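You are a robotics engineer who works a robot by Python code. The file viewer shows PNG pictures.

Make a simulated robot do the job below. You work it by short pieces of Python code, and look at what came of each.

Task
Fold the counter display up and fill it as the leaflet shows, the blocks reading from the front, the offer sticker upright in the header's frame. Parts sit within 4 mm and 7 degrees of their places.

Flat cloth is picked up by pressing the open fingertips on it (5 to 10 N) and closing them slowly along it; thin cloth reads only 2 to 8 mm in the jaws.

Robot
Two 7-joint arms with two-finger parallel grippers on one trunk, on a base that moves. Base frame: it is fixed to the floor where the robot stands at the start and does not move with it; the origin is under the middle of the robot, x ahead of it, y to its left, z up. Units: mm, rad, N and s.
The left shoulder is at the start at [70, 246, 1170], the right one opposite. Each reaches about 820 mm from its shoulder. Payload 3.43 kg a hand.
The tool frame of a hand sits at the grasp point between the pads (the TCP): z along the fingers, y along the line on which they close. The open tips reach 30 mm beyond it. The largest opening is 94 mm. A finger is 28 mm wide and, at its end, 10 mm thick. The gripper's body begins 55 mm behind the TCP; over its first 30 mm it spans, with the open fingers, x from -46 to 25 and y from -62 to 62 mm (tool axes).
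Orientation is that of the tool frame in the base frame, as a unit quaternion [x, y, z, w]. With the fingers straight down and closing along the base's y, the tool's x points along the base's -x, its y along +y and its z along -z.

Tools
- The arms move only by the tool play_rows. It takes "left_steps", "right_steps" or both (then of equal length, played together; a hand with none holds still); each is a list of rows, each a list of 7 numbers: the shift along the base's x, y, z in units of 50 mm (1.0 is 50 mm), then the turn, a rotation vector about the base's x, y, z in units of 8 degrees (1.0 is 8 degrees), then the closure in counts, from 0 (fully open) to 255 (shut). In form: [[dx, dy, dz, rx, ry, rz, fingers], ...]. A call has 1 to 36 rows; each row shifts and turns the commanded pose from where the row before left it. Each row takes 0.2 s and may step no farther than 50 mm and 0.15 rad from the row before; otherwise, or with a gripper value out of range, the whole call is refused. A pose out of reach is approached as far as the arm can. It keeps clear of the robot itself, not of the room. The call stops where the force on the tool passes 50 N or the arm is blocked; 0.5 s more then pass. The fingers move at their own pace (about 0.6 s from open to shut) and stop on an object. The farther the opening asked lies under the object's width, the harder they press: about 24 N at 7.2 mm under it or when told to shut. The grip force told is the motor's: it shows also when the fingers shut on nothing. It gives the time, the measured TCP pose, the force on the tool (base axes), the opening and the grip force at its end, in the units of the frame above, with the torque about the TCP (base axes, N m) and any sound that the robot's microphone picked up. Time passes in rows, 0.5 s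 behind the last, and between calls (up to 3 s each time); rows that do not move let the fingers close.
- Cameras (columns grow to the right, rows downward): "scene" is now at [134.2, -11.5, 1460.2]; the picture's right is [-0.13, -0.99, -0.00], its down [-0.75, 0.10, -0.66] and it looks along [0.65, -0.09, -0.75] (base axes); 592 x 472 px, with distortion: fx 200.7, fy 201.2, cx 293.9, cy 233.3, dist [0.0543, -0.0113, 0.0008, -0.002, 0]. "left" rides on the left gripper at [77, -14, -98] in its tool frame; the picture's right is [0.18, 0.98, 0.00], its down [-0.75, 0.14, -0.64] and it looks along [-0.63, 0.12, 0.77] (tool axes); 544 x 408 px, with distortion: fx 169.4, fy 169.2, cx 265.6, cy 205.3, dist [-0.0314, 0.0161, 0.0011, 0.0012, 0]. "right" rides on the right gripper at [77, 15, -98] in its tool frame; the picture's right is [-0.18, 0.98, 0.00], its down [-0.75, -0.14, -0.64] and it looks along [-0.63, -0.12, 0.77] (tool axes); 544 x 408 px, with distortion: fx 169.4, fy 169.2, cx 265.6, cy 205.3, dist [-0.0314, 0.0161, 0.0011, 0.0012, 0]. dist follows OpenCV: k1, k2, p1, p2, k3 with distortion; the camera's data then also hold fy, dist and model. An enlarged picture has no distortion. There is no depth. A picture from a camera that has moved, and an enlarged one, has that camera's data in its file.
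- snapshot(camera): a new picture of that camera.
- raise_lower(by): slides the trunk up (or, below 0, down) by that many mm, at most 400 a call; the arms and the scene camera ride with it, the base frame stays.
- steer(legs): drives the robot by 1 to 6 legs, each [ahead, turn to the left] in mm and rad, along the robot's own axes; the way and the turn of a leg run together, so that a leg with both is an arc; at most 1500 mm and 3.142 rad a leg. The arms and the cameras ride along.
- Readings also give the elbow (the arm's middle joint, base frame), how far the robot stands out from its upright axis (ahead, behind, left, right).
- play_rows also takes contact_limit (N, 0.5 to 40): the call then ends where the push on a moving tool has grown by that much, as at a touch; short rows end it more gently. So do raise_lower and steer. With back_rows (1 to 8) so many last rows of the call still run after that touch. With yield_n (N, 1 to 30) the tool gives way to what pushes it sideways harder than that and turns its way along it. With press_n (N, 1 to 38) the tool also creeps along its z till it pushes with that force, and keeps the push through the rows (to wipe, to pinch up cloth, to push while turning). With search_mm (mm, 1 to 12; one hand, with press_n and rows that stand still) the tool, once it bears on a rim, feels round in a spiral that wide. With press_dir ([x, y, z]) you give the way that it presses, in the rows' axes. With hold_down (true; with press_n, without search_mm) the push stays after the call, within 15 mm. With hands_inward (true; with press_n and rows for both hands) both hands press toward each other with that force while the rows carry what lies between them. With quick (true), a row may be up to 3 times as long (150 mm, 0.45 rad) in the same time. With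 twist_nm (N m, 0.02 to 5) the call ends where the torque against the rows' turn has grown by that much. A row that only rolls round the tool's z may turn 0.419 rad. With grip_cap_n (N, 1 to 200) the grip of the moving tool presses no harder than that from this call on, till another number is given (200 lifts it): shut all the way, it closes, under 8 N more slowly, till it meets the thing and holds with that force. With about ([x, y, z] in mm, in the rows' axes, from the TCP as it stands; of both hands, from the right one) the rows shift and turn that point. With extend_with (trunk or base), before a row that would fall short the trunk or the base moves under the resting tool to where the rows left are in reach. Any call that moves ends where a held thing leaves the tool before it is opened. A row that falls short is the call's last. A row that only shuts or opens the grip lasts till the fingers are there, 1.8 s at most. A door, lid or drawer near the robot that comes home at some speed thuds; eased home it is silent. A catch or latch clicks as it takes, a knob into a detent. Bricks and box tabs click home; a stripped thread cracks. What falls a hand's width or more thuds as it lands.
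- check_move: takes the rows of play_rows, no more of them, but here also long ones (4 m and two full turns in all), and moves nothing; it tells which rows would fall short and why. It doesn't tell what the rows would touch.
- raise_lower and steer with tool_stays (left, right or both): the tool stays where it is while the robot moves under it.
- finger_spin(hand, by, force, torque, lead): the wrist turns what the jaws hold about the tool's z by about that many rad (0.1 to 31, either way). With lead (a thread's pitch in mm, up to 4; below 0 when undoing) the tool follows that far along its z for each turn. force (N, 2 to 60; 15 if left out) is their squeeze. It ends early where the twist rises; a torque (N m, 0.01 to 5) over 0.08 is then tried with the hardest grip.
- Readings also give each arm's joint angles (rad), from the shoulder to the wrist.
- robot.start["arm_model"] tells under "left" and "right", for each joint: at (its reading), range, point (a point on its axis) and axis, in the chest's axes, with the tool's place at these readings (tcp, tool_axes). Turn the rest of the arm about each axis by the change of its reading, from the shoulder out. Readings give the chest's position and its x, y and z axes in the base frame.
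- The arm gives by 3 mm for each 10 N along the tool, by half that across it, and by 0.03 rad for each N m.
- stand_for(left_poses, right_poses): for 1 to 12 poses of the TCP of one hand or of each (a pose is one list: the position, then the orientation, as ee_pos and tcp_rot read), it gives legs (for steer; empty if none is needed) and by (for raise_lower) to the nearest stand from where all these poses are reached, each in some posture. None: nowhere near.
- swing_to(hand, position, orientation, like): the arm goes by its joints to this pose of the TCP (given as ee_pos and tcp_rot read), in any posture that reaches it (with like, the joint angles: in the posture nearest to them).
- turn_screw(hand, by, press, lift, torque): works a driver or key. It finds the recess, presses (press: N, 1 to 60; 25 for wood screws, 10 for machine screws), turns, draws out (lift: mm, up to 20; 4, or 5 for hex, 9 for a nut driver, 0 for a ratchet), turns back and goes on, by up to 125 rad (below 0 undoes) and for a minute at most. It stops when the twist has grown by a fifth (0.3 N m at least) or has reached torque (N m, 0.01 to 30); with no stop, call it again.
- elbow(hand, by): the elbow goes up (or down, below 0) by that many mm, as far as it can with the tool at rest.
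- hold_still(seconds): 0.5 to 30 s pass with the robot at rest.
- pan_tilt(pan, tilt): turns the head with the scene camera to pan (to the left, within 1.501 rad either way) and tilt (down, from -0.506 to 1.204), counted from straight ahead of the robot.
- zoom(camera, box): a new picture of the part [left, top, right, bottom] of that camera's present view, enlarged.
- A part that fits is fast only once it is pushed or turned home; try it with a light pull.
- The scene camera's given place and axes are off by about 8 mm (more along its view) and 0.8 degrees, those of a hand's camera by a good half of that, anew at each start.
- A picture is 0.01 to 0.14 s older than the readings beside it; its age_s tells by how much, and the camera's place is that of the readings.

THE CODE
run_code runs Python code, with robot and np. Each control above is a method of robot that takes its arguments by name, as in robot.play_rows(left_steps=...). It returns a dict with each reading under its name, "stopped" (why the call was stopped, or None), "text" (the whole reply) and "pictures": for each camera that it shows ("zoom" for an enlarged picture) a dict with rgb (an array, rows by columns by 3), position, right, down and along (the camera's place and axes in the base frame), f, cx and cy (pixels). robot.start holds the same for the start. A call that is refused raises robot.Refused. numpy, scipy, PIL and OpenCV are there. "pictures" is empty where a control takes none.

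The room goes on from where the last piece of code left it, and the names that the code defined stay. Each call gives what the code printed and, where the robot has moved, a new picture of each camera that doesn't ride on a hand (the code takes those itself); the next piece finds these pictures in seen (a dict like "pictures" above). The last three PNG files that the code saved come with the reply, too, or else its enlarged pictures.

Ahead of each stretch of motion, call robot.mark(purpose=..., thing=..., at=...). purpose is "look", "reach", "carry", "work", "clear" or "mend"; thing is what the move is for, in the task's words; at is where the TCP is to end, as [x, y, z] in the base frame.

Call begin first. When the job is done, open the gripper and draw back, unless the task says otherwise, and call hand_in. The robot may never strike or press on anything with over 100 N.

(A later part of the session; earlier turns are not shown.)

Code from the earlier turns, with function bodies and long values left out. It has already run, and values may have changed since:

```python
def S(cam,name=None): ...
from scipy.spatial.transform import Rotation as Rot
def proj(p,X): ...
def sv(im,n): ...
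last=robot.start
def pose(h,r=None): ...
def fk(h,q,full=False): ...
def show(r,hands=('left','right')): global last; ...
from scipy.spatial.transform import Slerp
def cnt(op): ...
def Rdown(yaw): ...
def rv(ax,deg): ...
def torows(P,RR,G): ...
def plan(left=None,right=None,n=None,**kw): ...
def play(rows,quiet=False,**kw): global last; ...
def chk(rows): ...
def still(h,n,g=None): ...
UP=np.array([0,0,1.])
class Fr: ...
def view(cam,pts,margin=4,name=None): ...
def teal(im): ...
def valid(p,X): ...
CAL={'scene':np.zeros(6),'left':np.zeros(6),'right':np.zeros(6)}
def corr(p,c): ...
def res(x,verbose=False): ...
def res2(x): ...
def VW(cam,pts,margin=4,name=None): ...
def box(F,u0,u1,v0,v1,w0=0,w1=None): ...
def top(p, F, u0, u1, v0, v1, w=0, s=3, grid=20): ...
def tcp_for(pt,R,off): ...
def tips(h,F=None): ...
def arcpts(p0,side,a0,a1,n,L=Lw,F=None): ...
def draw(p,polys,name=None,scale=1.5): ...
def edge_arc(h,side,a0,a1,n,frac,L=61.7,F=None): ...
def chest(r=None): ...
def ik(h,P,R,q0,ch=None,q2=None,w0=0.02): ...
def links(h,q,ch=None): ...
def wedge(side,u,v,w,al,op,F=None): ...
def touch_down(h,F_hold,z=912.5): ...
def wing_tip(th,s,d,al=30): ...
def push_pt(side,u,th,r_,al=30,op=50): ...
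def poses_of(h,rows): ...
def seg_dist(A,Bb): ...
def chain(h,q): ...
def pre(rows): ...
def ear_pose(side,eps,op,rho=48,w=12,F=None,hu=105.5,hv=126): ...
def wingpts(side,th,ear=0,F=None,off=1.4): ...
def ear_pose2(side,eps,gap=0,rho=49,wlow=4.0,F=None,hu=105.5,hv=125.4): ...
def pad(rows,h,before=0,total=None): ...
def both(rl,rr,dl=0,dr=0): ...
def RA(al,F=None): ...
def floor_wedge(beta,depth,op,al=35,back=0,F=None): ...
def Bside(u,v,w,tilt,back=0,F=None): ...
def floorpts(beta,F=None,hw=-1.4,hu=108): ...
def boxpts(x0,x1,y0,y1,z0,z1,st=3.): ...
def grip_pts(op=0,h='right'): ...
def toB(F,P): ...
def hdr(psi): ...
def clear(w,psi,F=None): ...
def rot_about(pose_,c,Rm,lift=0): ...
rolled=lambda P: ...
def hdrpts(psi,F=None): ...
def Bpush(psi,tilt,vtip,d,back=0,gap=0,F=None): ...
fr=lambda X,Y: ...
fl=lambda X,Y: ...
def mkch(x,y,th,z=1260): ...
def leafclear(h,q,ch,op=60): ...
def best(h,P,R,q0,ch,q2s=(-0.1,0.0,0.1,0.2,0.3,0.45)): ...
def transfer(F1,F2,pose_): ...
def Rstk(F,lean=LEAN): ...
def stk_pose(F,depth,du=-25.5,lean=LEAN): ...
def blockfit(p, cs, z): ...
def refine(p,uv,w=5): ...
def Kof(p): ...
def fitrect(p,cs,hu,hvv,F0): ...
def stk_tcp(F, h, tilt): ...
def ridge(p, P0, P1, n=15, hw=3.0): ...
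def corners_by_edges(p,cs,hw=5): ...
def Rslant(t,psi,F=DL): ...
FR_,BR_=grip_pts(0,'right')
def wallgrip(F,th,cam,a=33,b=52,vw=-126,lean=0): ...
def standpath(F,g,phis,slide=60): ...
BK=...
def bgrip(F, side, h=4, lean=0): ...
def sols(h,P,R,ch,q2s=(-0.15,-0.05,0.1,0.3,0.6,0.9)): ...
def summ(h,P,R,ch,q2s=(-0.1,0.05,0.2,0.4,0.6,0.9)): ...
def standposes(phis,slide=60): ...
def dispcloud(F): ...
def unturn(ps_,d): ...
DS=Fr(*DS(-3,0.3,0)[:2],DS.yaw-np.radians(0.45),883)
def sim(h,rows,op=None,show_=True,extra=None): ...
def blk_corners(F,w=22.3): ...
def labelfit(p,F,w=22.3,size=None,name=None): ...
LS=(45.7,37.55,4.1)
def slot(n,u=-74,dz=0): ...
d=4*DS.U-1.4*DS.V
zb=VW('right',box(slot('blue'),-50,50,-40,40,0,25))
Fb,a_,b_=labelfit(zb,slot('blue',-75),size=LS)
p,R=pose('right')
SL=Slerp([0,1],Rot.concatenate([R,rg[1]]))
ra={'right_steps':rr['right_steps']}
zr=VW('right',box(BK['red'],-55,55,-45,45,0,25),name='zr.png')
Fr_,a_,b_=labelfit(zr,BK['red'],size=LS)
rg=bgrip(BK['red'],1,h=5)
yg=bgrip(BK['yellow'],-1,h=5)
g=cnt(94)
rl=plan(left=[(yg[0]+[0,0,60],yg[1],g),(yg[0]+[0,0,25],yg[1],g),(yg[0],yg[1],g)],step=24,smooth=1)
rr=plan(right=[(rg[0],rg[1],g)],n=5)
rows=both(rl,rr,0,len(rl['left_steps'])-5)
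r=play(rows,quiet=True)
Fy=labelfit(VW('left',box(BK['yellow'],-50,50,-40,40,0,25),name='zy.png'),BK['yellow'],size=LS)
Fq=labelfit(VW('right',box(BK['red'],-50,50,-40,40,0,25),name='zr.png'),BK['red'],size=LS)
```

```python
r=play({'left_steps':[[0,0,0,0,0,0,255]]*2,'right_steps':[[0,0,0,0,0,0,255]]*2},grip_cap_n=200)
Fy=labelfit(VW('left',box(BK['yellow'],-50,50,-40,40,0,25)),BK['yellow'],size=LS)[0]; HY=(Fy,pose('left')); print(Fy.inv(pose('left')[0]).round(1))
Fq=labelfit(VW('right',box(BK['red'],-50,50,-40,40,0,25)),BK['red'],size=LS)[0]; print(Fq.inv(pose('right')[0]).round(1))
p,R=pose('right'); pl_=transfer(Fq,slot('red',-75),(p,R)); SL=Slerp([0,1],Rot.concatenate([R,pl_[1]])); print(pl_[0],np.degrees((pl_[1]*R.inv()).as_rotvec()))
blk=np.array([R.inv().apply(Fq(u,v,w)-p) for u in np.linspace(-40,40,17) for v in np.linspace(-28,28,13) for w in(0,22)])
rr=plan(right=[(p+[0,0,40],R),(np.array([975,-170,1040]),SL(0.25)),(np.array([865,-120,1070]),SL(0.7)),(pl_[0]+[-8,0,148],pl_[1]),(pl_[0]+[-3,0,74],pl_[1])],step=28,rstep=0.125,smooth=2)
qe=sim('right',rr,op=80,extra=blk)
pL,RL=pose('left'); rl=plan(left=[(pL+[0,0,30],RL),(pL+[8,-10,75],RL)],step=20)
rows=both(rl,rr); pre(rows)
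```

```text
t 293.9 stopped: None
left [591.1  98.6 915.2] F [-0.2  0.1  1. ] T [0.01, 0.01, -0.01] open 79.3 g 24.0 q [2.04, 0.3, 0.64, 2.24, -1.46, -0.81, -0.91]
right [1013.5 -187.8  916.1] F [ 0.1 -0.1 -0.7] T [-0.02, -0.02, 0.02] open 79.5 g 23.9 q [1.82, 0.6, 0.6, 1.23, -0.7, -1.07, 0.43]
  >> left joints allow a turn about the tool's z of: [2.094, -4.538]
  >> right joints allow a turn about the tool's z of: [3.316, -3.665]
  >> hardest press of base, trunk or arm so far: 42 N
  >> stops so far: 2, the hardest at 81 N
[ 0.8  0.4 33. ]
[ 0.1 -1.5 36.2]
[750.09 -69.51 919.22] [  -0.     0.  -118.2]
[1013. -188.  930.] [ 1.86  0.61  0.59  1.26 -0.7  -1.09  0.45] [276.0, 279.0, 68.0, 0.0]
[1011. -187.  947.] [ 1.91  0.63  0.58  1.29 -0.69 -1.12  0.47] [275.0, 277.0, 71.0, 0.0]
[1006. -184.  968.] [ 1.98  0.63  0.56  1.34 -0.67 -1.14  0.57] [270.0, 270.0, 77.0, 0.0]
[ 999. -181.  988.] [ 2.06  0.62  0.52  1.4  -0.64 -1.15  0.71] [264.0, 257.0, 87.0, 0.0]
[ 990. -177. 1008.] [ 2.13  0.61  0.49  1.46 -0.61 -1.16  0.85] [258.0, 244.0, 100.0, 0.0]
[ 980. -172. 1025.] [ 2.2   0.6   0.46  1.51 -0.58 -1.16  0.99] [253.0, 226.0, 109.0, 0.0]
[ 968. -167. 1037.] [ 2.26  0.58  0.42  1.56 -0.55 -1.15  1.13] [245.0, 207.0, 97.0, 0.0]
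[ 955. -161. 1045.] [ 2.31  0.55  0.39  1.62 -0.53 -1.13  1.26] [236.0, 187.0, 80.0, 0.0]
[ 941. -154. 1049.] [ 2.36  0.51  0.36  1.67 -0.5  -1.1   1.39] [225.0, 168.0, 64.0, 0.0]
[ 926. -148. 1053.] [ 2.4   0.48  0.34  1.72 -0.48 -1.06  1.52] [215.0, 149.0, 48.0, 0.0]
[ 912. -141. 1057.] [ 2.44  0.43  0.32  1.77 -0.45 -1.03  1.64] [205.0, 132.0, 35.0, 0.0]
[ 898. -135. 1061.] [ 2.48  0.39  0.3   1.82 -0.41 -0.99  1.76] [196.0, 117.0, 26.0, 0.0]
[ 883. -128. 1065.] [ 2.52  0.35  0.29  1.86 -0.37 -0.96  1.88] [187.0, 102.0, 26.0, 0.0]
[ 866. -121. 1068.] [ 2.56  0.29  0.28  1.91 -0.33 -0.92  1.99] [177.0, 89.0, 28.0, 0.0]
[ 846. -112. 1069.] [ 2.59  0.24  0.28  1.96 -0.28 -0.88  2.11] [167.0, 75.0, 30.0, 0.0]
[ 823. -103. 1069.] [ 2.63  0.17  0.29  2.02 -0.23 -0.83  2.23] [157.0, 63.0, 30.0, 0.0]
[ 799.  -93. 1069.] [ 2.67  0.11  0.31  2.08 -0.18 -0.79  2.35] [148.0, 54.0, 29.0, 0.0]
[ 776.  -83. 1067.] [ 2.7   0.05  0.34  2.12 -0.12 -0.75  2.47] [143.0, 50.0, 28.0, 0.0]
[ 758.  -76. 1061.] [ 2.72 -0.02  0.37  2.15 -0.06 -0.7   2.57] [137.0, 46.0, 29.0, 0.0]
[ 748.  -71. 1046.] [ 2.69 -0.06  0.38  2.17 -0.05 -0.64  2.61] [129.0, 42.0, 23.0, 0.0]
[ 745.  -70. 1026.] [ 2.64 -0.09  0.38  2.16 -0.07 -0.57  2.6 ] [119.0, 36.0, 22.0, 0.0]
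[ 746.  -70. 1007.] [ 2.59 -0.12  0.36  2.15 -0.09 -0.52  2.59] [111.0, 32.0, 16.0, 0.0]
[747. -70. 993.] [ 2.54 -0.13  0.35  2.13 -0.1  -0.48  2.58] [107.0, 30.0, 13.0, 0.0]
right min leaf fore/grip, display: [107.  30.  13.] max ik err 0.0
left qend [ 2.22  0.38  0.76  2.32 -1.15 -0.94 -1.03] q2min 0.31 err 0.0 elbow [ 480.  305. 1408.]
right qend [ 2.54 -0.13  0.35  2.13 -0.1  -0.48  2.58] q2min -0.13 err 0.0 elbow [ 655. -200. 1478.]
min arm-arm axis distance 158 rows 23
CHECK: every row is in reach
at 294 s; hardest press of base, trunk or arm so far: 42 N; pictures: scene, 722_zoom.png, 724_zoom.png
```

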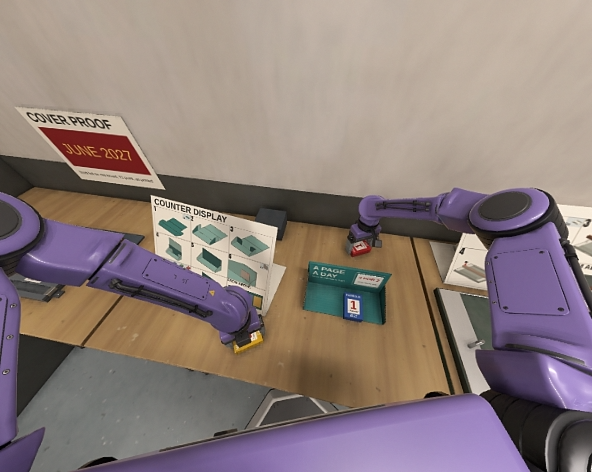

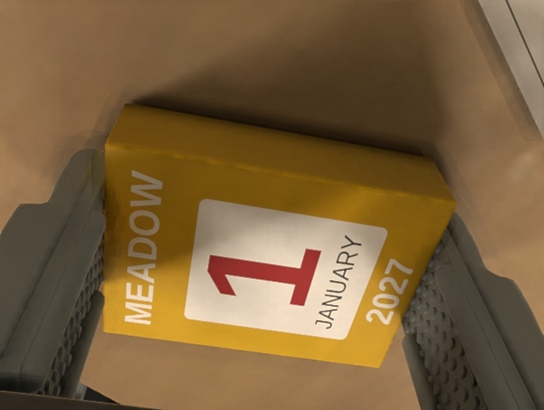

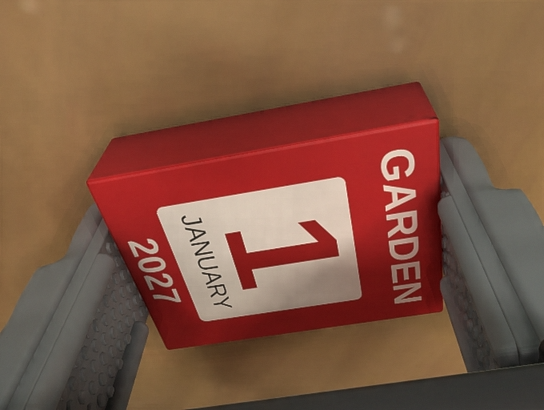

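```python
tot=360-118.2; Ry=lambda f: rv(UP,tot*f)*R
print(np.degrees((Ry(1)*pl_[1].inv()).magnitude()))
wp=[(p+[0,0,40],R),(np.array([985,-178,1020]),Ry(0.15)),(np.array([930,-150,1066]),Ry(0.40)),(np.array([850,-115,1072]),Ry(0.70)),(pl_[0]+[-8,0,148],pl_[1]),(pl_[0]+[-3,0,74],pl_[1])]
rr=plan(right=wp,step=30,rstep=0.146,smooth=2,n=36,ease=False)
print(max(np.linalg.norm(w[3:6])*np.radians(8) for w in rr['right_steps']))
qe=sim('right',rr,op=80,extra=blk)
print('xmax',max((p_+R_.apply(BR_))[:,0].max() for p_,R_ in poses_of('right',rr)))
rows=both(rl,rr); pre(rows)
```

```text
0.004455167271925606
0.1326640284611282
[1012. -187.  940.] [ 1.89  0.62  0.59  1.28 -0.69 -1.11  0.46] [276.0, 278.0, 70.0, 0.0]
[1009. -186.  960.] [ 1.94  0.64  0.59  1.32 -0.7  -1.15  0.42] [273.0, 276.0, 77.0, 0.0]
[1004. -185.  976.] [ 1.98  0.67  0.61  1.37 -0.72 -1.18  0.33] [270.0, 267.0, 86.0, 0.0]
[ 998. -183.  990.] [ 2.01  0.69  0.63  1.41 -0.73 -1.22  0.24] [266.0, 254.0, 96.0, 0.0]
[ 992. -180. 1003.] [ 2.04  0.72  0.65  1.45 -0.74 -1.26  0.15] [262.0, 242.0, 99.0, 0.0]
[ 986. -178. 1015.] [ 2.07  0.74  0.67  1.48 -0.75 -1.29  0.05] [259.0, 233.0, 91.0, 0.0]
[ 980. -175. 1023.] [ 2.08  0.75  0.69  1.51 -0.77 -1.32 -0.04] [255.0, 226.0, 85.0, 0.0]
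[ 973. -172. 1030.] [ 2.09  0.77  0.72  1.55 -0.78 -1.34 -0.14] [250.0, 220.0, 80.0, 0.0]
[ 966. -168. 1036.] [ 2.1   0.78  0.74  1.58 -0.79 -1.36 -0.23] [245.0, 216.0, 75.0, 0.0]
[ 959. -165. 1042.] [ 2.1   0.8   0.76  1.6  -0.8  -1.39 -0.33] [240.0, 214.0, 70.0, 0.0]
[ 952. -161. 1048.] [ 2.11  0.81  0.78  1.63 -0.8  -1.41 -0.43] [236.0, 213.0, 63.0, 0.0]
[ 945. -158. 1053.] [ 2.11  0.82  0.81  1.66 -0.81 -1.44 -0.53] [232.0, 213.0, 59.0, 0.0]
[ 938. -154. 1059.] [ 2.12  0.83  0.83  1.68 -0.81 -1.46 -0.62] [228.0, 207.0, 56.0, 0.0]
[ 931. -151. 1063.] [ 2.11  0.84  0.85  1.71 -0.82 -1.48 -0.72] [223.0, 196.0, 52.0, 0.0]
[ 923. -147. 1066.] [ 2.11  0.85  0.88  1.74 -0.82 -1.5  -0.82] [218.0, 181.0, 47.0, 0.0]
[ 915. -143. 1067.] [ 2.1   0.86  0.9   1.77 -0.83 -1.51 -0.92] [213.0, 168.0, 43.0, 0.0]
[ 906. -140. 1068.] [ 2.1   0.87  0.92  1.79 -0.84 -1.52 -1.02] [207.0, 156.0, 39.0, 0.0]
[ 898. -136. 1068.] [ 2.09  0.87  0.94  1.82 -0.85 -1.53 -1.12] [201.0, 146.0, 36.0, 0.0]
[ 890. -132. 1069.] [ 2.08  0.88  0.96  1.85 -0.86 -1.54 -1.21] [195.0, 140.0, 34.0, 0.0]
[ 881. -129. 1070.] [ 2.07  0.88  0.98  1.87 -0.87 -1.55 -1.31] [190.0, 136.0, 33.0, 0.0]
[ 873. -125. 1070.] [ 2.06  0.89  1.01  1.89 -0.87 -1.56 -1.41] [185.0, 136.0, 33.0, 0.0]
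[ 864. -121. 1071.] [ 2.04  0.89  1.03  1.92 -0.88 -1.57 -1.51] [180.0, 136.0, 32.0, 0.0]
[ 856. -118. 1071.] [ 2.03  0.89  1.05  1.94 -0.88 -1.58 -1.61] [175.0, 131.0, 32.0, 0.0]
[ 846. -113. 1072.] [ 2.02  0.89  1.07  1.97 -0.89 -1.59 -1.71] [170.0, 121.0, 32.0, 0.0]
[ 836. -109. 1071.] [ 2.01  0.88  1.09  1.99 -0.9  -1.6  -1.8 ] [165.0, 114.0, 32.0, 0.0]
[ 824. -104. 1071.] [ 1.99  0.88  1.11  2.02 -0.9  -1.6  -1.89] [159.0, 109.0, 32.0, 0.0]
[ 813.  -99. 1070.] [ 1.98  0.87  1.13  2.05 -0.91 -1.61 -1.98] [155.0, 107.0, 31.0, 0.0]
[ 802.  -95. 1070.] [ 1.96  0.86  1.15  2.07 -0.91 -1.62 -2.07] [151.0, 85.0, 31.0, 0.0]
[ 790.  -90. 1069.] [ 1.95  0.85  1.17  2.1  -0.92 -1.62 -2.16] [147.0, 65.0, 30.0, 0.0]
[ 779.  -85. 1069.] [ 1.93  0.84  1.19  2.12 -0.93 -1.63 -2.25] [145.0, 53.0, 30.0, 0.0]
[ 768.  -80. 1068.] [ 1.92  0.82  1.22  2.14 -0.93 -1.63 -2.34] [143.0, 50.0, 29.0, 0.0]
[ 757.  -76. 1067.] [ 1.9   0.8   1.24  2.16 -0.94 -1.64 -2.43] [141.0, 44.0, 32.0, 0.0]
[ 749.  -72. 1060.] [ 1.87  0.79  1.25  2.17 -0.97 -1.64 -2.53] [137.0, 45.0, 32.0, 0.0]
[ 745.  -70. 1044.] [ 1.83  0.78  1.24  2.17 -1.02 -1.61 -2.56] [128.0, 42.0, 24.0, 0.0]
[ 745.  -70. 1020.] [ 1.77  0.77  1.22  2.16 -1.1  -1.57 -2.57] [116.0, 35.0, 21.0, 0.0]
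[747. -70. 993.] [ 1.71  0.75  1.2   2.13 -1.18 -1.52 -2.58] [107.0, 30.0, 13.0, 0.0]
right min leaf fore/grip, display: [107.  30.  13.] max ik err 0.0
xmax 1081.5639626461161
left qend [ 2.22  0.38  0.76  2.32 -1.15 -0.94 -1.03] q2min 0.31 err 0.0 elbow [ 480.  305. 1408.]
right qend [ 1.71  0.75  1.2   2.13 -1.18 -1.52 -2.58] q2min 0.62 err 0.0 elbow [ 790. -388. 1280.]
min arm-arm axis distance 158 rows 36
CHECK: every row is in reach
at 294 s; hardest press of base, trunk or arm so far: 42 N; pictures: scene
```

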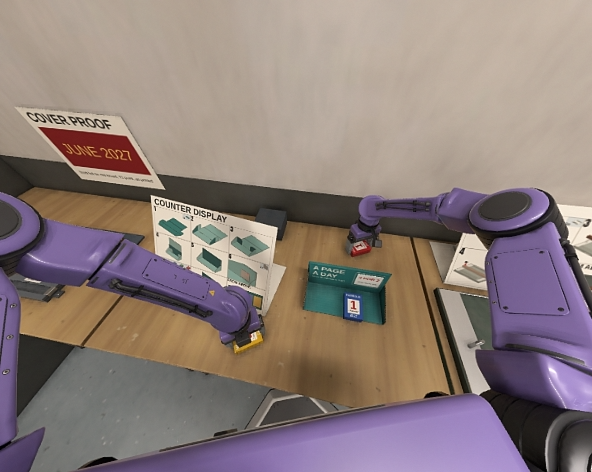

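```python
robot.mark(purpose='carry',thing='red block',at=[float(x) for x in pl_[0]])
r=play(rows)
zr=VW('right',box(slot('red',-78,dz=74),-50,50,-40,40,0,25))
Fq,a_,b_=labelfit(zr,slot('red',-78,dz=74),size=LS); print(DS.inv(Fq.O).round(1),np.degrees(Fq.yaw-DS.yaw),a_,b_)
zf=VW('right',box(DS,-112,0,60,135,0,66),name='zf.png')
sv(top(zf,DS,-125,10,30,150,0,s=6,grid=10),'zf_top.png')
```

```text
t 301.7 stopped: None
left [599.5  88.6 990.4] F [-0.7  0.3 -1. ] T [0.03, -0.03, -0.02] open 79.3 g 24.0 q [2.22, 0.37, 0.75, 2.32, -1.15, -0.92, -1.03]
right [747.4 -70.3 992.1] F [-0.5 -0.2 -0.1] T [-0.02, 0.01, -0.04] open 79.5 g 24.1 q [1.7, 0.76, 1.2, 2.13, -1.19, -1.52, -2.58]
  >> left joints allow a turn about the tool's z of: [2.094, -4.014]
  >> right joints allow a turn about the tool's z of: [6.283, -0.524]
  >> hardest press of base, trunk or arm so far: 42 N
  >> stops so far: 2, the hardest at 81 N
[-77.4  90.5  75.1] 0.2864760363564796 45.7 37.6
at 302 s; hardest press of base, trunk or arm so far: 42 N; pictures: scene, zf.png, zf_top.png
```

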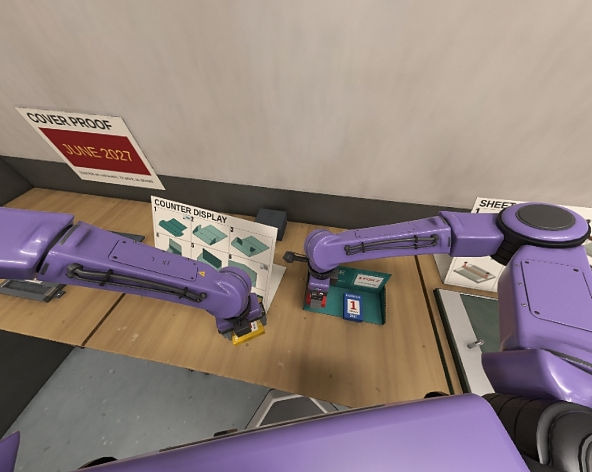

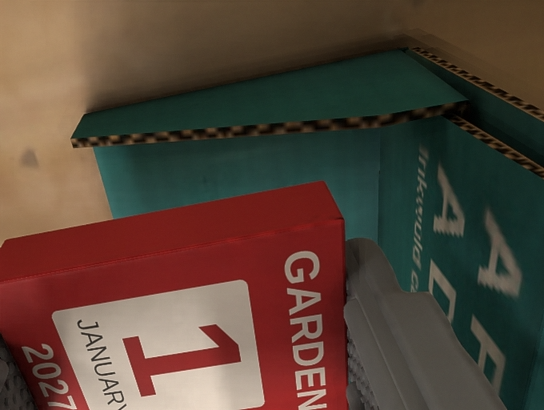

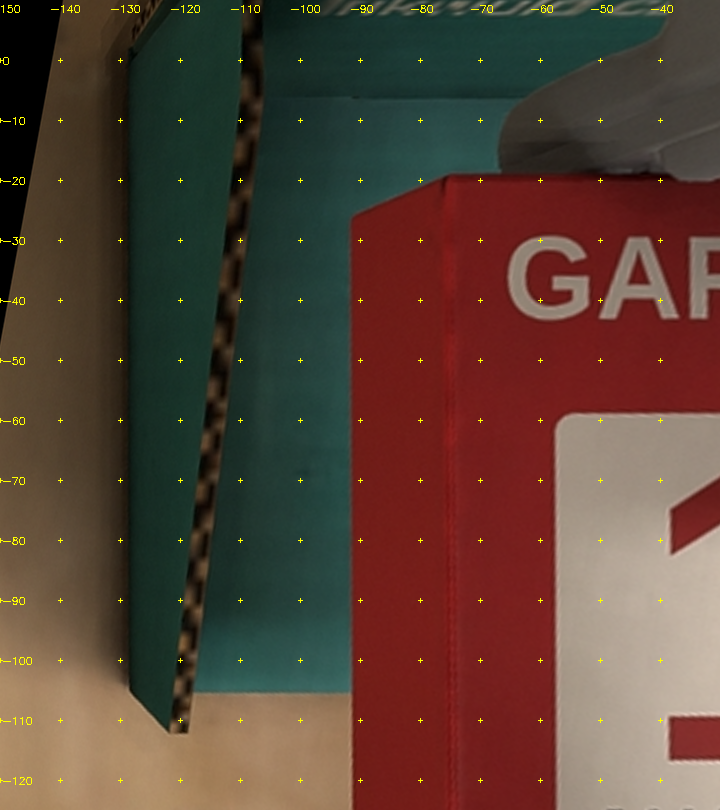

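```python
p,R=pose('right'); d=3.5*DS.U+2.5*DS.V
rr=plan(right=[(p+0.5*d-12*UP,R),(p+d-45*UP,R),(p+d-64*UP,R)],n=6)
r=play(rr,quiet=True); print(r['stopped'],r['right_ee_pos'],r['right_wrist_force'])
zr=VW('right',box(slot('red',-74,dz=11),-50,50,-40,40,0,25))
Fq,a_,b_=labelfit(zr,slot('red',-74,dz=11),size=LS); c=DS.inv(Fq.O); print(c.round(1),np.degrees(Fq.yaw-DS.yaw),a_,b_)
zf=VW('right',box(DS,-112,0,60,135,0,66))
sv(top(zf,DS,-125,10,30,150,0,s=6,grid=10),'zf_top.png')
```

```text
None [751.5, -65.9, 928.3] [-0.1, 1.4, -0.5]
[-74.2  92.9  11.2] 0.0 45.7 37.6
at 303 s; hardest press of base, trunk or arm so far: 42 N; pictures: scene, zf_top.png
```

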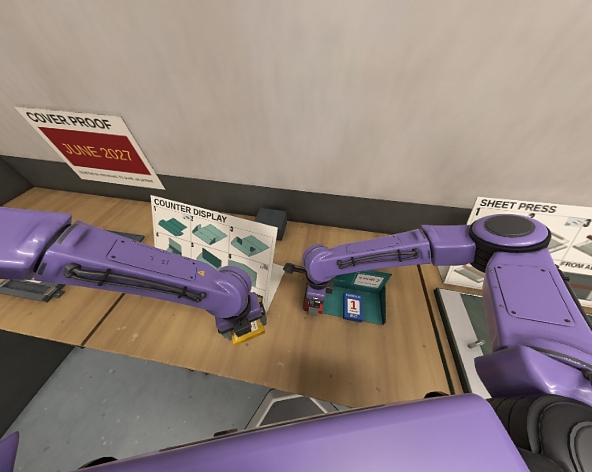

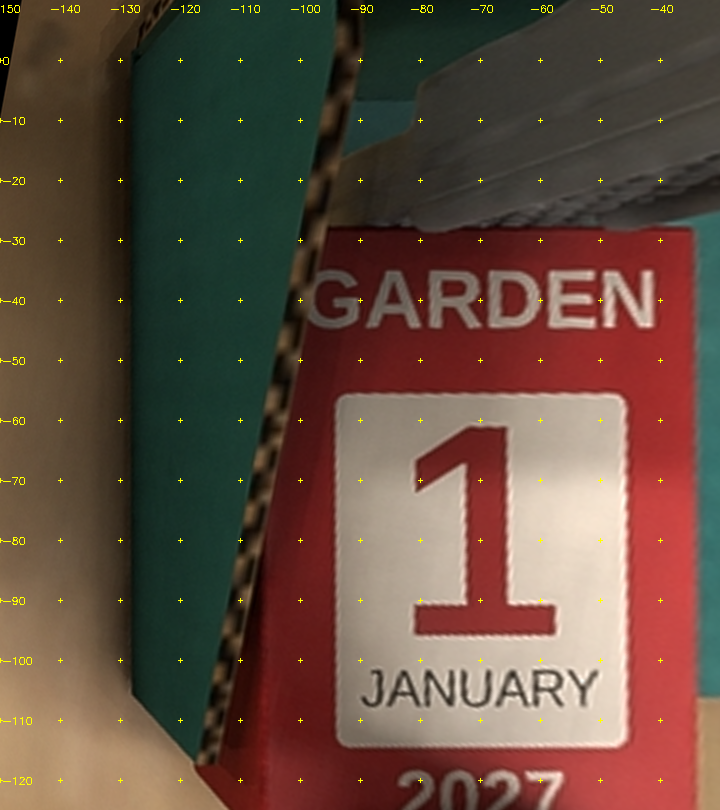

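```python
r=play({'right_steps':[[0,0,-4/50,0,0,0,255],[0,0,-4/50,0,0,0,255]]+[[0,0,-2/50,0,0,0,255]]*3},contact_limit=3)
zr=VW('right',box(slot('red',-74),-50,50,-40,40,0,25)); Fq,a_,b_=labelfit(zr,slot('red',-74),size=LS); print(DS.inv(Fq.O).round(1),np.degrees(Fq.yaw-DS.yaw),a_,b_)
p,R=pose('right'); g=cnt(86)
rr=plan(right=[(p+[-1.5,0,26],R,g),(p+[-6,0,60],R,g),(p+[-6,-10,135],R,g),(np.array([796,-247,1078]),rv(UP,-25)*R,g)],step=30,smooth=1)
rr['right_steps']=[[0,0,0,0,0,0,g]]*2+rr['right_steps']
for w in rr['right_steps']: w[6]=g
sim('right',rr,show_=False); pre(rr)
assert DS.inv(Fq.O)[2]<2.5
robot.mark(purpose='clear',thing='red block',at=[796.,-247.,1078.])
r=play(rr)
zs=VW('scene',box(DS,-120,10,-135,135,0,125),name='zs.png')
```

```text
t 304.9 stopped: stopped in row 5 (right hand): the force on the tool changed by as much as was asked; the commanded pose now lies on the row's line, as far along as the tool got
left [599.4  88.6 990.5] F [ 0.7 -0.1 -0.9] T [0.01, -0.03, -0.01] open 79.3 g 24.3 q [2.23, 0.37, 0.75, 2.32, -1.14, -0.93, -1.04]
right [750.2 -66.8 917.8] F [-0.4 -0.5  1.2] T [0.0, -0.06, -0.02] open 79.5 g 24.3 q [1.56, 0.69, 1.13, 2.02, -1.39, -1.39, -2.62]
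  >> right joints allow a turn about the tool's z of: [6.283, -0.349]
  >> hardest press of base, trunk or arm so far: 42 N
  >> stops so far: 2, the hardest at 81 N
  >> stopped in row 5 (right hand): the force on the tool changed by as much as was asked; the commanded pose now lies on the row's line, as far along as the tool got
[-74.   92.7  -1.2] 0.0 45.9 37.4
right min leaf fore/grip, display: [90. 27.  9.] max ik err 0.0
right qend [ 2.01  1.48  1.16  2.35 -0.91 -1.9  -2.49] q2min 0.69 err 0.0 elbow [ 674. -559. 1270.]
min arm-arm axis distance 156 rows 15
CHECK: every row is in reach
t 308.8 stopped: None
left [599.5  88.5 990.6] F [ 0.4  0.  -0.2] T [0.06, 0.03, 0.03] open 79.3 g 24.3 q [2.23, 0.37, 0.75, 2.32, -1.14, -0.93, -1.04]
right [ 796.1 -247.9 1078. ] F [-0.4  0.1 -0.2] T [0.04, 0.0, -0.02] open 86.3 g 0.0 q [2.09, 1.48, 1.08, 2.35, -0.92, -1.89, -2.49]
  >> right joints allow a turn about the tool's z of: [5.411, -0.524]
  >> hardest press of base, trunk or arm so far: 42 N
  >> stops so far: 2, the hardest at 81 N
at 309 s; hardest press of base, trunk or arm so far: 42 N; pictures: scene, zs.png
```

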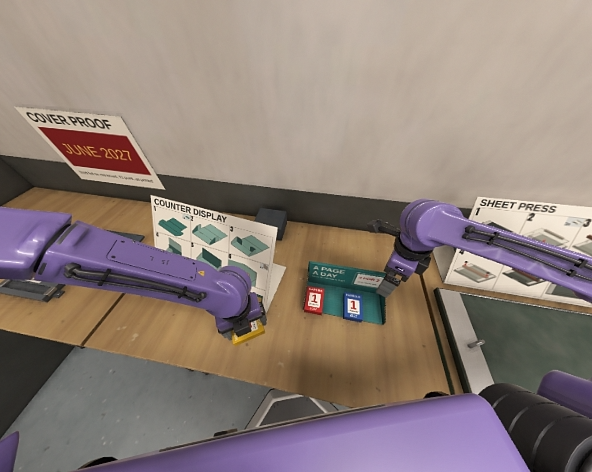

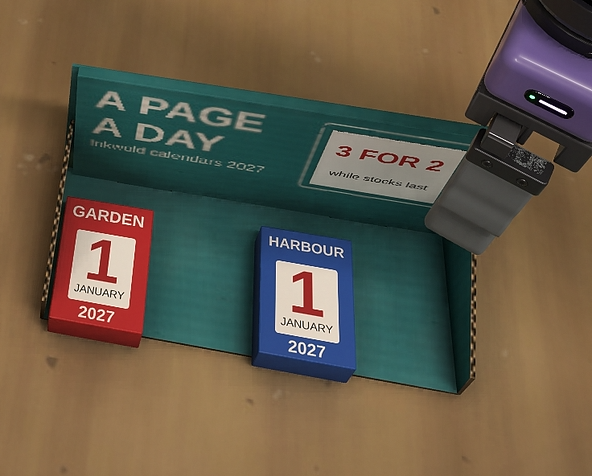

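```python
def best2(h,ps_,ch,q2s=(0.0,0.2,0.4,0.5,0.6,0.7,0.8,0.9,1.1)):
    ss=sols(h,*ps_,ch,q2s); 
    if not ss: return None
    b=max(ss,key=lambda s_:s_[2][0]); return (b[0],b[1][0],b[1][3],b[1][6],b[2][0],b[3][2])
RP=Rdown(DS.yaw)
for fw,th in((0,-0.45),(0,-0.55),(30,-0.35),(30,-0.45),(60,-0.3),(60,-0.4)):
    ch=mkch(342+fw,-125,th,1259); print('==',fw,th,'green',best2('left',bgrip(BK['green'],1,h=5),ch))
    print('    yellow',[(s_[0],s_[1][3],s_[1][6],s_[2][0]) for s_ in sols('left',*bgrip(slot('yellow'),-1),ch,(0.1,0.3,0.5))])
    print('    green up',[(s_[0],s_[1][3],s_[1][6],s_[2][0]) for s_ in sols('left',bgrip(slot('green'),1)[0]+[0,0,140],bgrip(slot('green'),1)[1],ch,(0.3,0.6))],'push',[(s_[0],s_[1][3],s_[1][6],s_[2][0]) for s_ in sols('left',DS(-135,61,34),RP,ch,(0.3,0.6))])
```

```text
== 0 -0.45 green (0.6, 1.93, 1.22, -2.13, 37, 1319.0)
    yellow [(0.1, 1.8, -2.77, 171), (0.3, 1.8, -2.58, 120), (0.5, 1.8, -2.45, 39)]
    green up [(0.3, 2.29, -0.01, 177), (0.6, 2.29, 0.33, 160)] push [(0.3, 2.37, 2.47, 117), (0.6, 2.37, 2.45, 77)]
== 0 -0.55 green (0.7, 1.97, 1.27, -2.23, 43, 1320.0)
    yellow [(0.1, 1.9, -2.81, 198), (0.3, 1.9, -2.6, 159), (0.5, 1.9, -2.47, 104)]
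    green up [(0.3, 2.39, -0.07, 178), (0.6, 2.39, 0.29, 166)] push [(0.3, 2.45, 2.66, 127), (0.6, 2.45, 2.55, 91)]
== 30 -0.35 green (0.5, 1.98, 1.32, -2.13, 43, 1336.0)
    yellow [(0.1, 1.77, -2.6, 134), (0.3, 1.77, -2.45, 61)]
    green up [(0.3, 2.28, 0.15, 173), (0.6, 2.28, 0.48, 147)] push [(0.3, 2.36, 2.51, 97), (0.6, 2.36, 2.5, 49)]
== 30 -0.45 green (0.5, 1.91, 1.38, -2.32, 50, 1322.0)
    yellow [(0.1, 1.88, -2.62, 168), (0.3, 1.88, -2.46, 117), (0.5, 1.88, -2.34, 32)]
    green up [(0.3, 2.38, 0.09, 176), (0.6, 2.38, 0.43, 158)] push [(0.3, 2.44, 2.66, 109), (0.6, 2.44, 2.6, 65)]
== 60 -0.3 green (0.4, 2.0, 1.44, -2.23, 52, 1345.0)
    yellow [(0.1, 1.8, -2.47, 109), (0.3, 1.8, -2.33, 11)]
    green up [(0.3, 2.32, 0.28, 170), (0.6, 2.32, 0.62, 136)] push [(0.3, 2.38, 2.61, 80), (0.6, 2.38, 2.59, 23)]
== 60 -0.4 green (0.4, 1.92, 1.49, -2.41, 60, 1329.0)
    yellow [(0.1, 1.89, -2.47, 150), (0.3, 1.89, -2.34, 88), (0.5, 1.9, -2.21, -40)]
    green up [(0.3, 2.41, 0.23, 174), (0.6, 2.41, 0.57, 151)] push [(0.3, 2.46, 2.75, 94), (0.6, 2.46, 2.69, 41)]
at 309 s; hardest press of base, trunk or arm so far: 42 N; pictures: none, as the robot has not moved
```

```python
qL=np.array(last['left_joint angles'])
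print([leafclear('left',qL,mkch(342,-125,th,1259),80) for th in np.linspace(0.427,-0.5,8)])
p,R=pose('left'); ypl=transfer(HY[0],slot('yellow',-74),HY[1])
robot.mark(purpose='carry',thing='yellow block',at=[float(x) for x in ypl[0]])
r=robot.steer(legs=[[0,-0.927]]); show(r); print(r['robot x, y, heading'],r['chest position'])
zs=VW('scene',box(DS,-120,10,-135,135,0,125),name='zs.png')
pl=corr(S('left','left.png'),CAL['left'])
zf=VW('left',box(DS,-120,0,-135,20,0,25)); sv(top(zf,DS,-125,10,-140,20,0,s=6,grid=10),'zf_top.png')
```

```text
[(161, 65), (137, 56), (125, 34), (128, 37), (133, 85), (142, 127), (158, 171), (180, 215)]
t 311.7 stopped: None
left [ 669.5 -197.5  989.6] F [-0.4 -0.5 -1.6] T [0.01, -0.01, 0.0] open 79.3 g 24.0 q [2.23, 0.37, 0.75, 2.32, -1.15, -0.92, -1.04]
right [ 523.2 -559.5 1080.1] F [-0.3 -0.5  0.2] T [0.01, -0.04, -0.01] open 86.3 g 0.0 q [2.09, 1.48, 1.08, 2.35, -0.92, -1.89, -2.49]
  >> hardest press of base, trunk or arm so far: 42 N
  >> stops so far: 2, the hardest at 81 N
[343.4, -122.9, -0.486] [342.8, -125.6, 1257.6]
at 312 s; hardest press of base, trunk or arm so far: 42 N; pictures: scene, zs.png, left.png, zf_top.png
```

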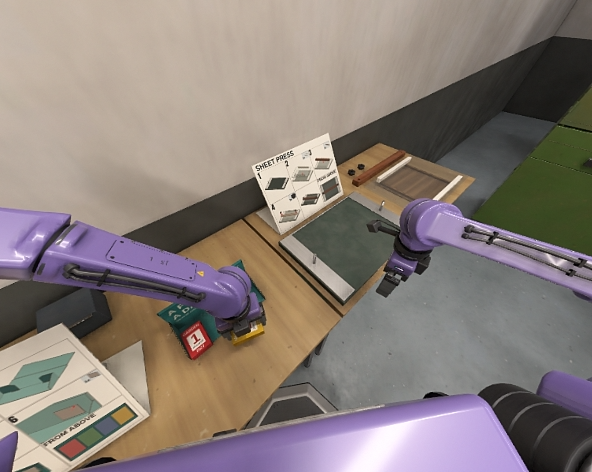

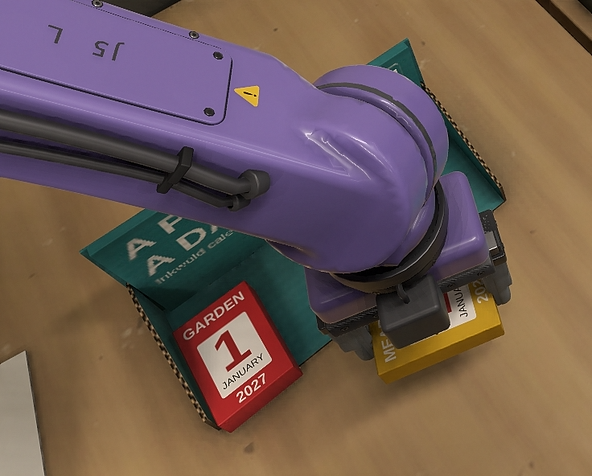

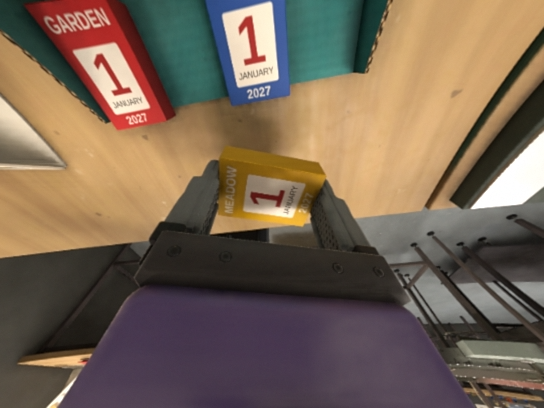

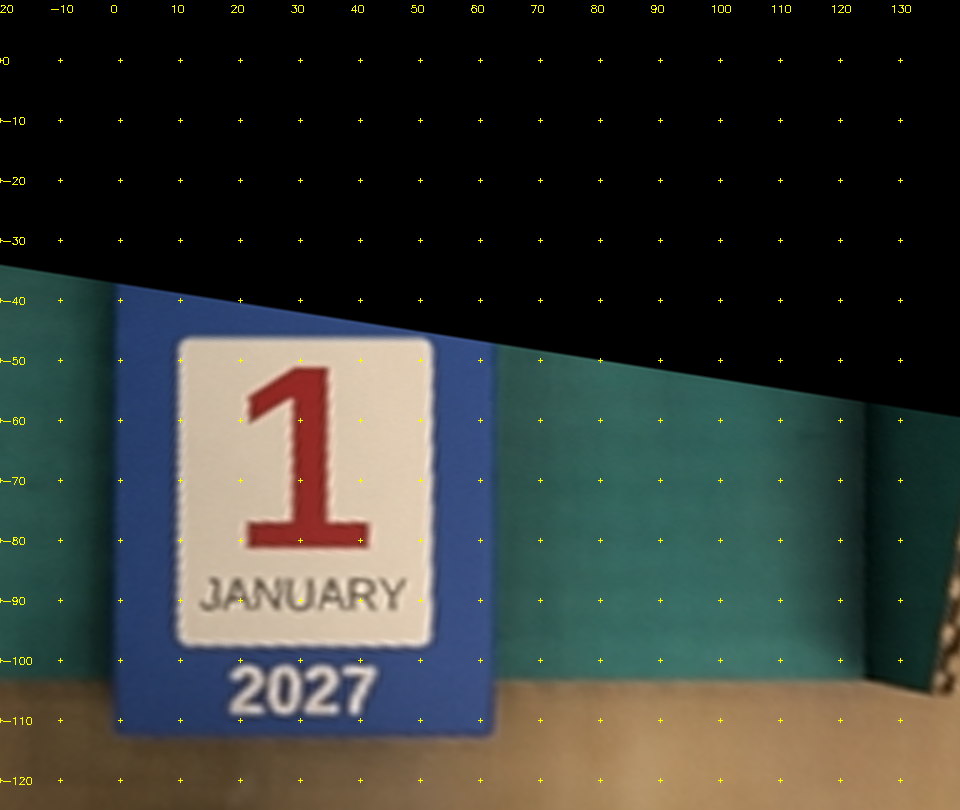

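```python
DSR=DS; DS=Fr(*DSR(3.7,-0.5,0)[:2],DSR.yaw,883); DT=dispcloud(DS)
ypl=transfer(HY[0],slot('yellow',-74),HY[1]); p,R=pose('left'); print(ypl[0],np.degrees((ypl[1]*R.inv()).as_rotvec()))
blk=np.array([HY[1][1].inv().apply(HY[0](u,v,w)-HY[1][0]) for u in np.linspace(-40,40,17) for v in np.linspace(-28,28,13) for w in(0,22)])
SL=Slerp([0,1],Rot.concatenate([R,ypl[1]]))
rl=plan(left=[(ypl[0]+[-30,10,76],SL(0.85)),(ypl[0]+[-5,0,66],ypl[1])],step=25,rstep=0.13,smooth=1)
sim('left',rl,op=80,extra=blk); chk(rl)
```

```text
[ 774.28 -249.58  915.98] [ -0.05   0.11 -70.46]
[ 673. -200.  990.] [ 2.22  0.38  0.75  2.3  -1.14 -0.94 -1.09] [175.0, 212.0, 82.0, 0.0]
[ 680. -203.  990.] [ 2.2   0.4   0.76  2.28 -1.13 -0.97 -1.2 ] [171.0, 214.0, 79.0, 0.0]
[ 688. -208.  990.] [ 2.18  0.42  0.78  2.25 -1.12 -1.   -1.34] [165.0, 214.0, 75.0, 0.0]
[ 696. -213.  990.] [ 2.15  0.43  0.8   2.22 -1.11 -1.03 -1.48] [160.0, 212.0, 71.0, 0.0]
[ 705. -217.  991.] [ 2.12  0.45  0.82  2.19 -1.1  -1.06 -1.62] [155.0, 213.0, 66.0, 0.0]
[ 713. -222.  991.] [ 2.1   0.46  0.83  2.15 -1.09 -1.09 -1.75] [150.0, 216.0, 62.0, 0.0]
[ 722. -227.  991.] [ 2.07  0.47  0.85  2.12 -1.08 -1.12 -1.89] [146.0, 222.0, 56.0, 0.0]
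[ 731. -232.  992.] [ 2.04  0.48  0.88  2.09 -1.07 -1.15 -2.03] [141.0, 229.0, 49.0, 0.0]
[ 740. -237.  991.] [ 2.02  0.49  0.9   2.05 -1.07 -1.18 -2.17] [136.0, 238.0, 39.0, 0.0]
[ 751. -242.  989.] [ 1.98  0.49  0.92  2.   -1.06 -1.21 -2.32] [130.0, 250.0, 27.0, 0.0]
[ 762. -247.  985.] [ 1.95  0.5   0.93  1.96 -1.06 -1.22 -2.43] [125.0, 260.0, 15.0, 0.0]
[ 769. -250.  982.] [ 1.93  0.49  0.94  1.93 -1.06 -1.23 -2.49] [121.0, 266.0, 8.0, 0.0]
left min leaf fore/grip, display: [121. 212.   8.] max ik err 0.0
CHECK: every row is in reach
at 312 s; hardest press of base, trunk or arm so far: 42 N; pictures: scene
```

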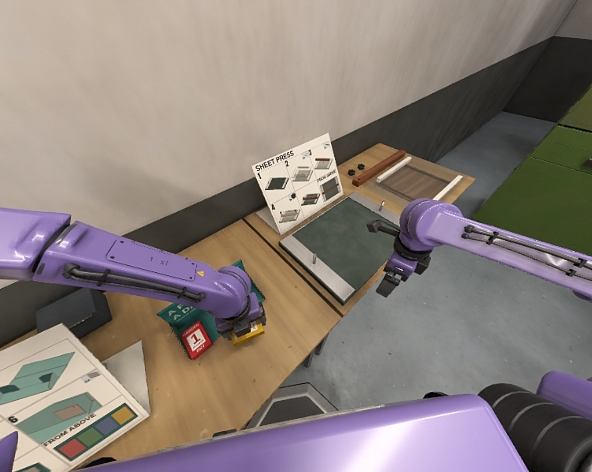

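```python
r=play(rl)
zy=VW('left',box(slot('yellow',-79,dz=66),-50,50,-40,40,0,25))
Fq,a_,b_=labelfit(zy,slot('yellow',-79,dz=66),size=LS); print(DS.inv(Fq.O).round(1),np.degrees(Fq.yaw-DS.yaw),a_,b_)
zf=VW('left',box(DS,-112,0,-135,-20,0,40),name='zf.png')
sv(top(zf,DS,-125,10,-150,-20,0,s=6,grid=10),'zf_top.png')
print(DS.inv(zf['position']))
```

```text
t 314.7 stopped: None
left [ 768.1 -247.6  984.5] F [0.4 0.4 0. ] T [0.02, -0.05, -0.01] open 79.3 g 24.4 q [1.93, 0.5, 0.94, 1.94, -1.07, -1.23, -2.49]
right [ 523.1 -559.6 1080. ] F [ 0.5 -0.4  1. ] T [-0.03, 0.05, -0.02] open 86.3 g 0.0 q [2.09, 1.48, 1.08, 2.35, -0.92, -1.89, -2.49]
  >> left joints allow a turn about the tool's z of: [0.524, -4.712]
  >> hardest press of base, trunk or arm so far: 42 N
  >> stops so far: 2, the hardest at 81 N
[-77.  -90.1  65.6] 0.0 45.8 37.5
[ -58.99 -172.    200.43]
at 315 s; hardest press of base, trunk or arm so far: 42 N; pictures: scene, zf.png, zf_top.png
```

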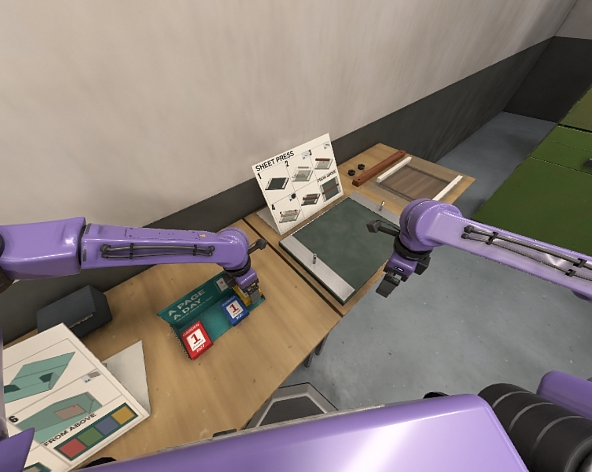

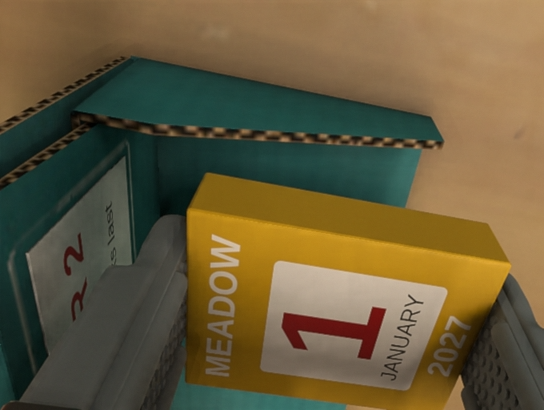

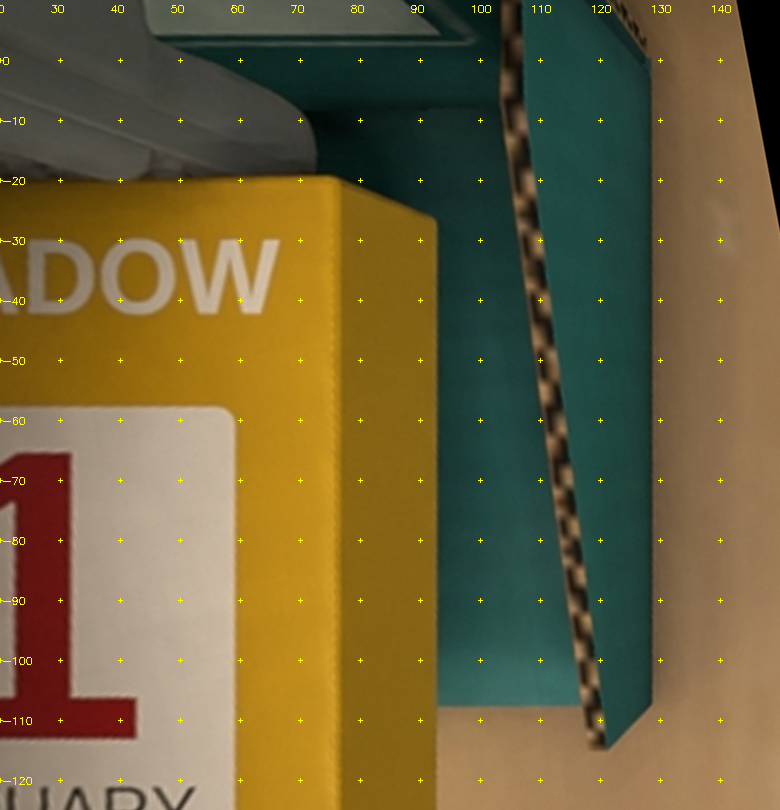

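```python
p,R=pose('left'); d=3*DS.U-2.0*DS.V
rl=plan(left=[(p+0.6*d-12*UP,R),(p+d-35*UP,R),(p+d-56*UP,R)],n=5)
r=play(rl,quiet=True); print(r['stopped'],r['left_ee_pos'],r['left_wrist_force'])
zy=VW('left',box(slot('yellow',-74,dz=10),-50,50,-40,40,0,25)); Fq,a_,b_=labelfit(zy,slot('yellow',-74,dz=10),size=LS); c=DS.inv(Fq.O); print(c.round(1))
e=np.clip(-92.2-c[1],-2.5,2.5)*DS.V/50
r=play({'left_steps':[[e[0],e[1],-3/50,0,0,0,255],[0,0,-4/50,0,0,0,255]]+[[0,0,-2/50,0,0,0,255]]*4},contact_limit=3)
zy=VW('left',box(slot('yellow',-74),-50,50,-40,40,0,25)); Fq,a_,b_=labelfit(zy,slot('yellow',-74),size=LS); print(DS.inv(Fq.O).round(1),np.degrees(Fq.yaw-DS.yaw),a_,b_)
zf=VW('left',box(DS,-115,-20,-135,0,0,40),name='zf.png')
```

```text
None [772.4, -251.0, 927.2] [0.5, -0.2, -0.3]
[-74.5 -90.2  10.7]
t 317.7 stopped: stopped in row 5 (left hand): the force on the tool changed by as much as was asked; the commanded pose now lies on the row's line, as far along as the tool got
left [ 773.3 -253.4  919.9] F [-0.2  0.8  0.1] T [0.06, -0.04, 0.02] open 79.3 g 24.2 q [1.8, 0.43, 0.88, 1.83, -1.2, -1.11, -2.51]
right [ 523.  -559.7 1079.9] F [-0.7 -0.7 -0.3] T [-0.01, 0.05, 0.0] open 86.3 g 0.1 q [2.09, 1.48, 1.08, 2.35, -0.92, -1.89, -2.49]
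  >> left joints allow a turn about the tool's z of: [0.524, -5.236]
  >> hardest press of base, trunk or arm so far: 42 N
  >> stops so far: 2, the hardest at 81 N
  >> stopped in row 5 (left hand): the force on the tool changed by as much as was asked; the commanded pose now lies on the row's line, as far along as the tool got
[-74. -96.   5.] 0.0 44.7 38.4
at 318 s; hardest press of base, trunk or arm so far: 42 N; pictures: scene, zf.png
```

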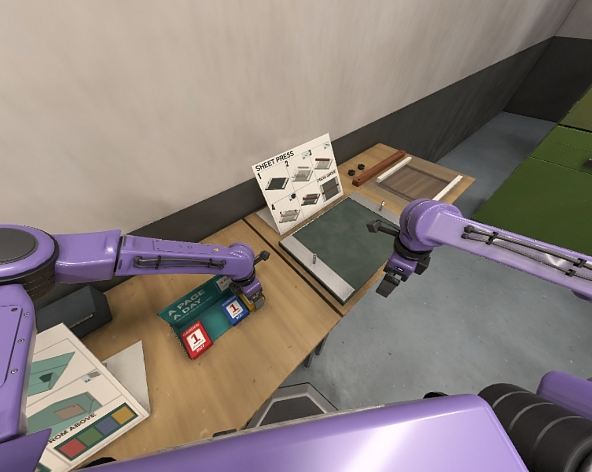

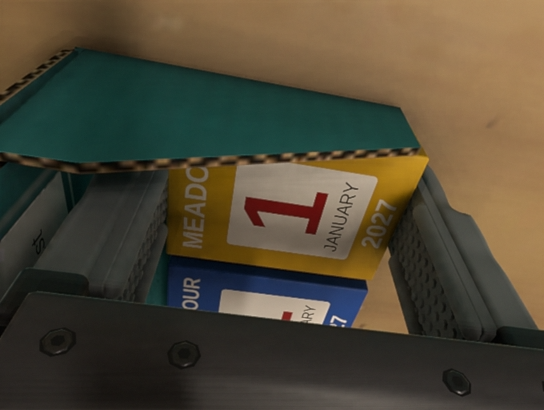

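```python
sv(top(zf,DS,-125,-20,-130,-20,23.5,s=7,grid=10),'zf_top.png')
print(DS.inv(pose('left')[0]), HY[0].inv(HY[1][0]))
```

```text
[-74.53 -94.8   36.9 ] [ 0.84  0.4  32.98]
at 318 s; hardest press of base, trunk or arm so far: 42 N; pictures: zf_top.png
```

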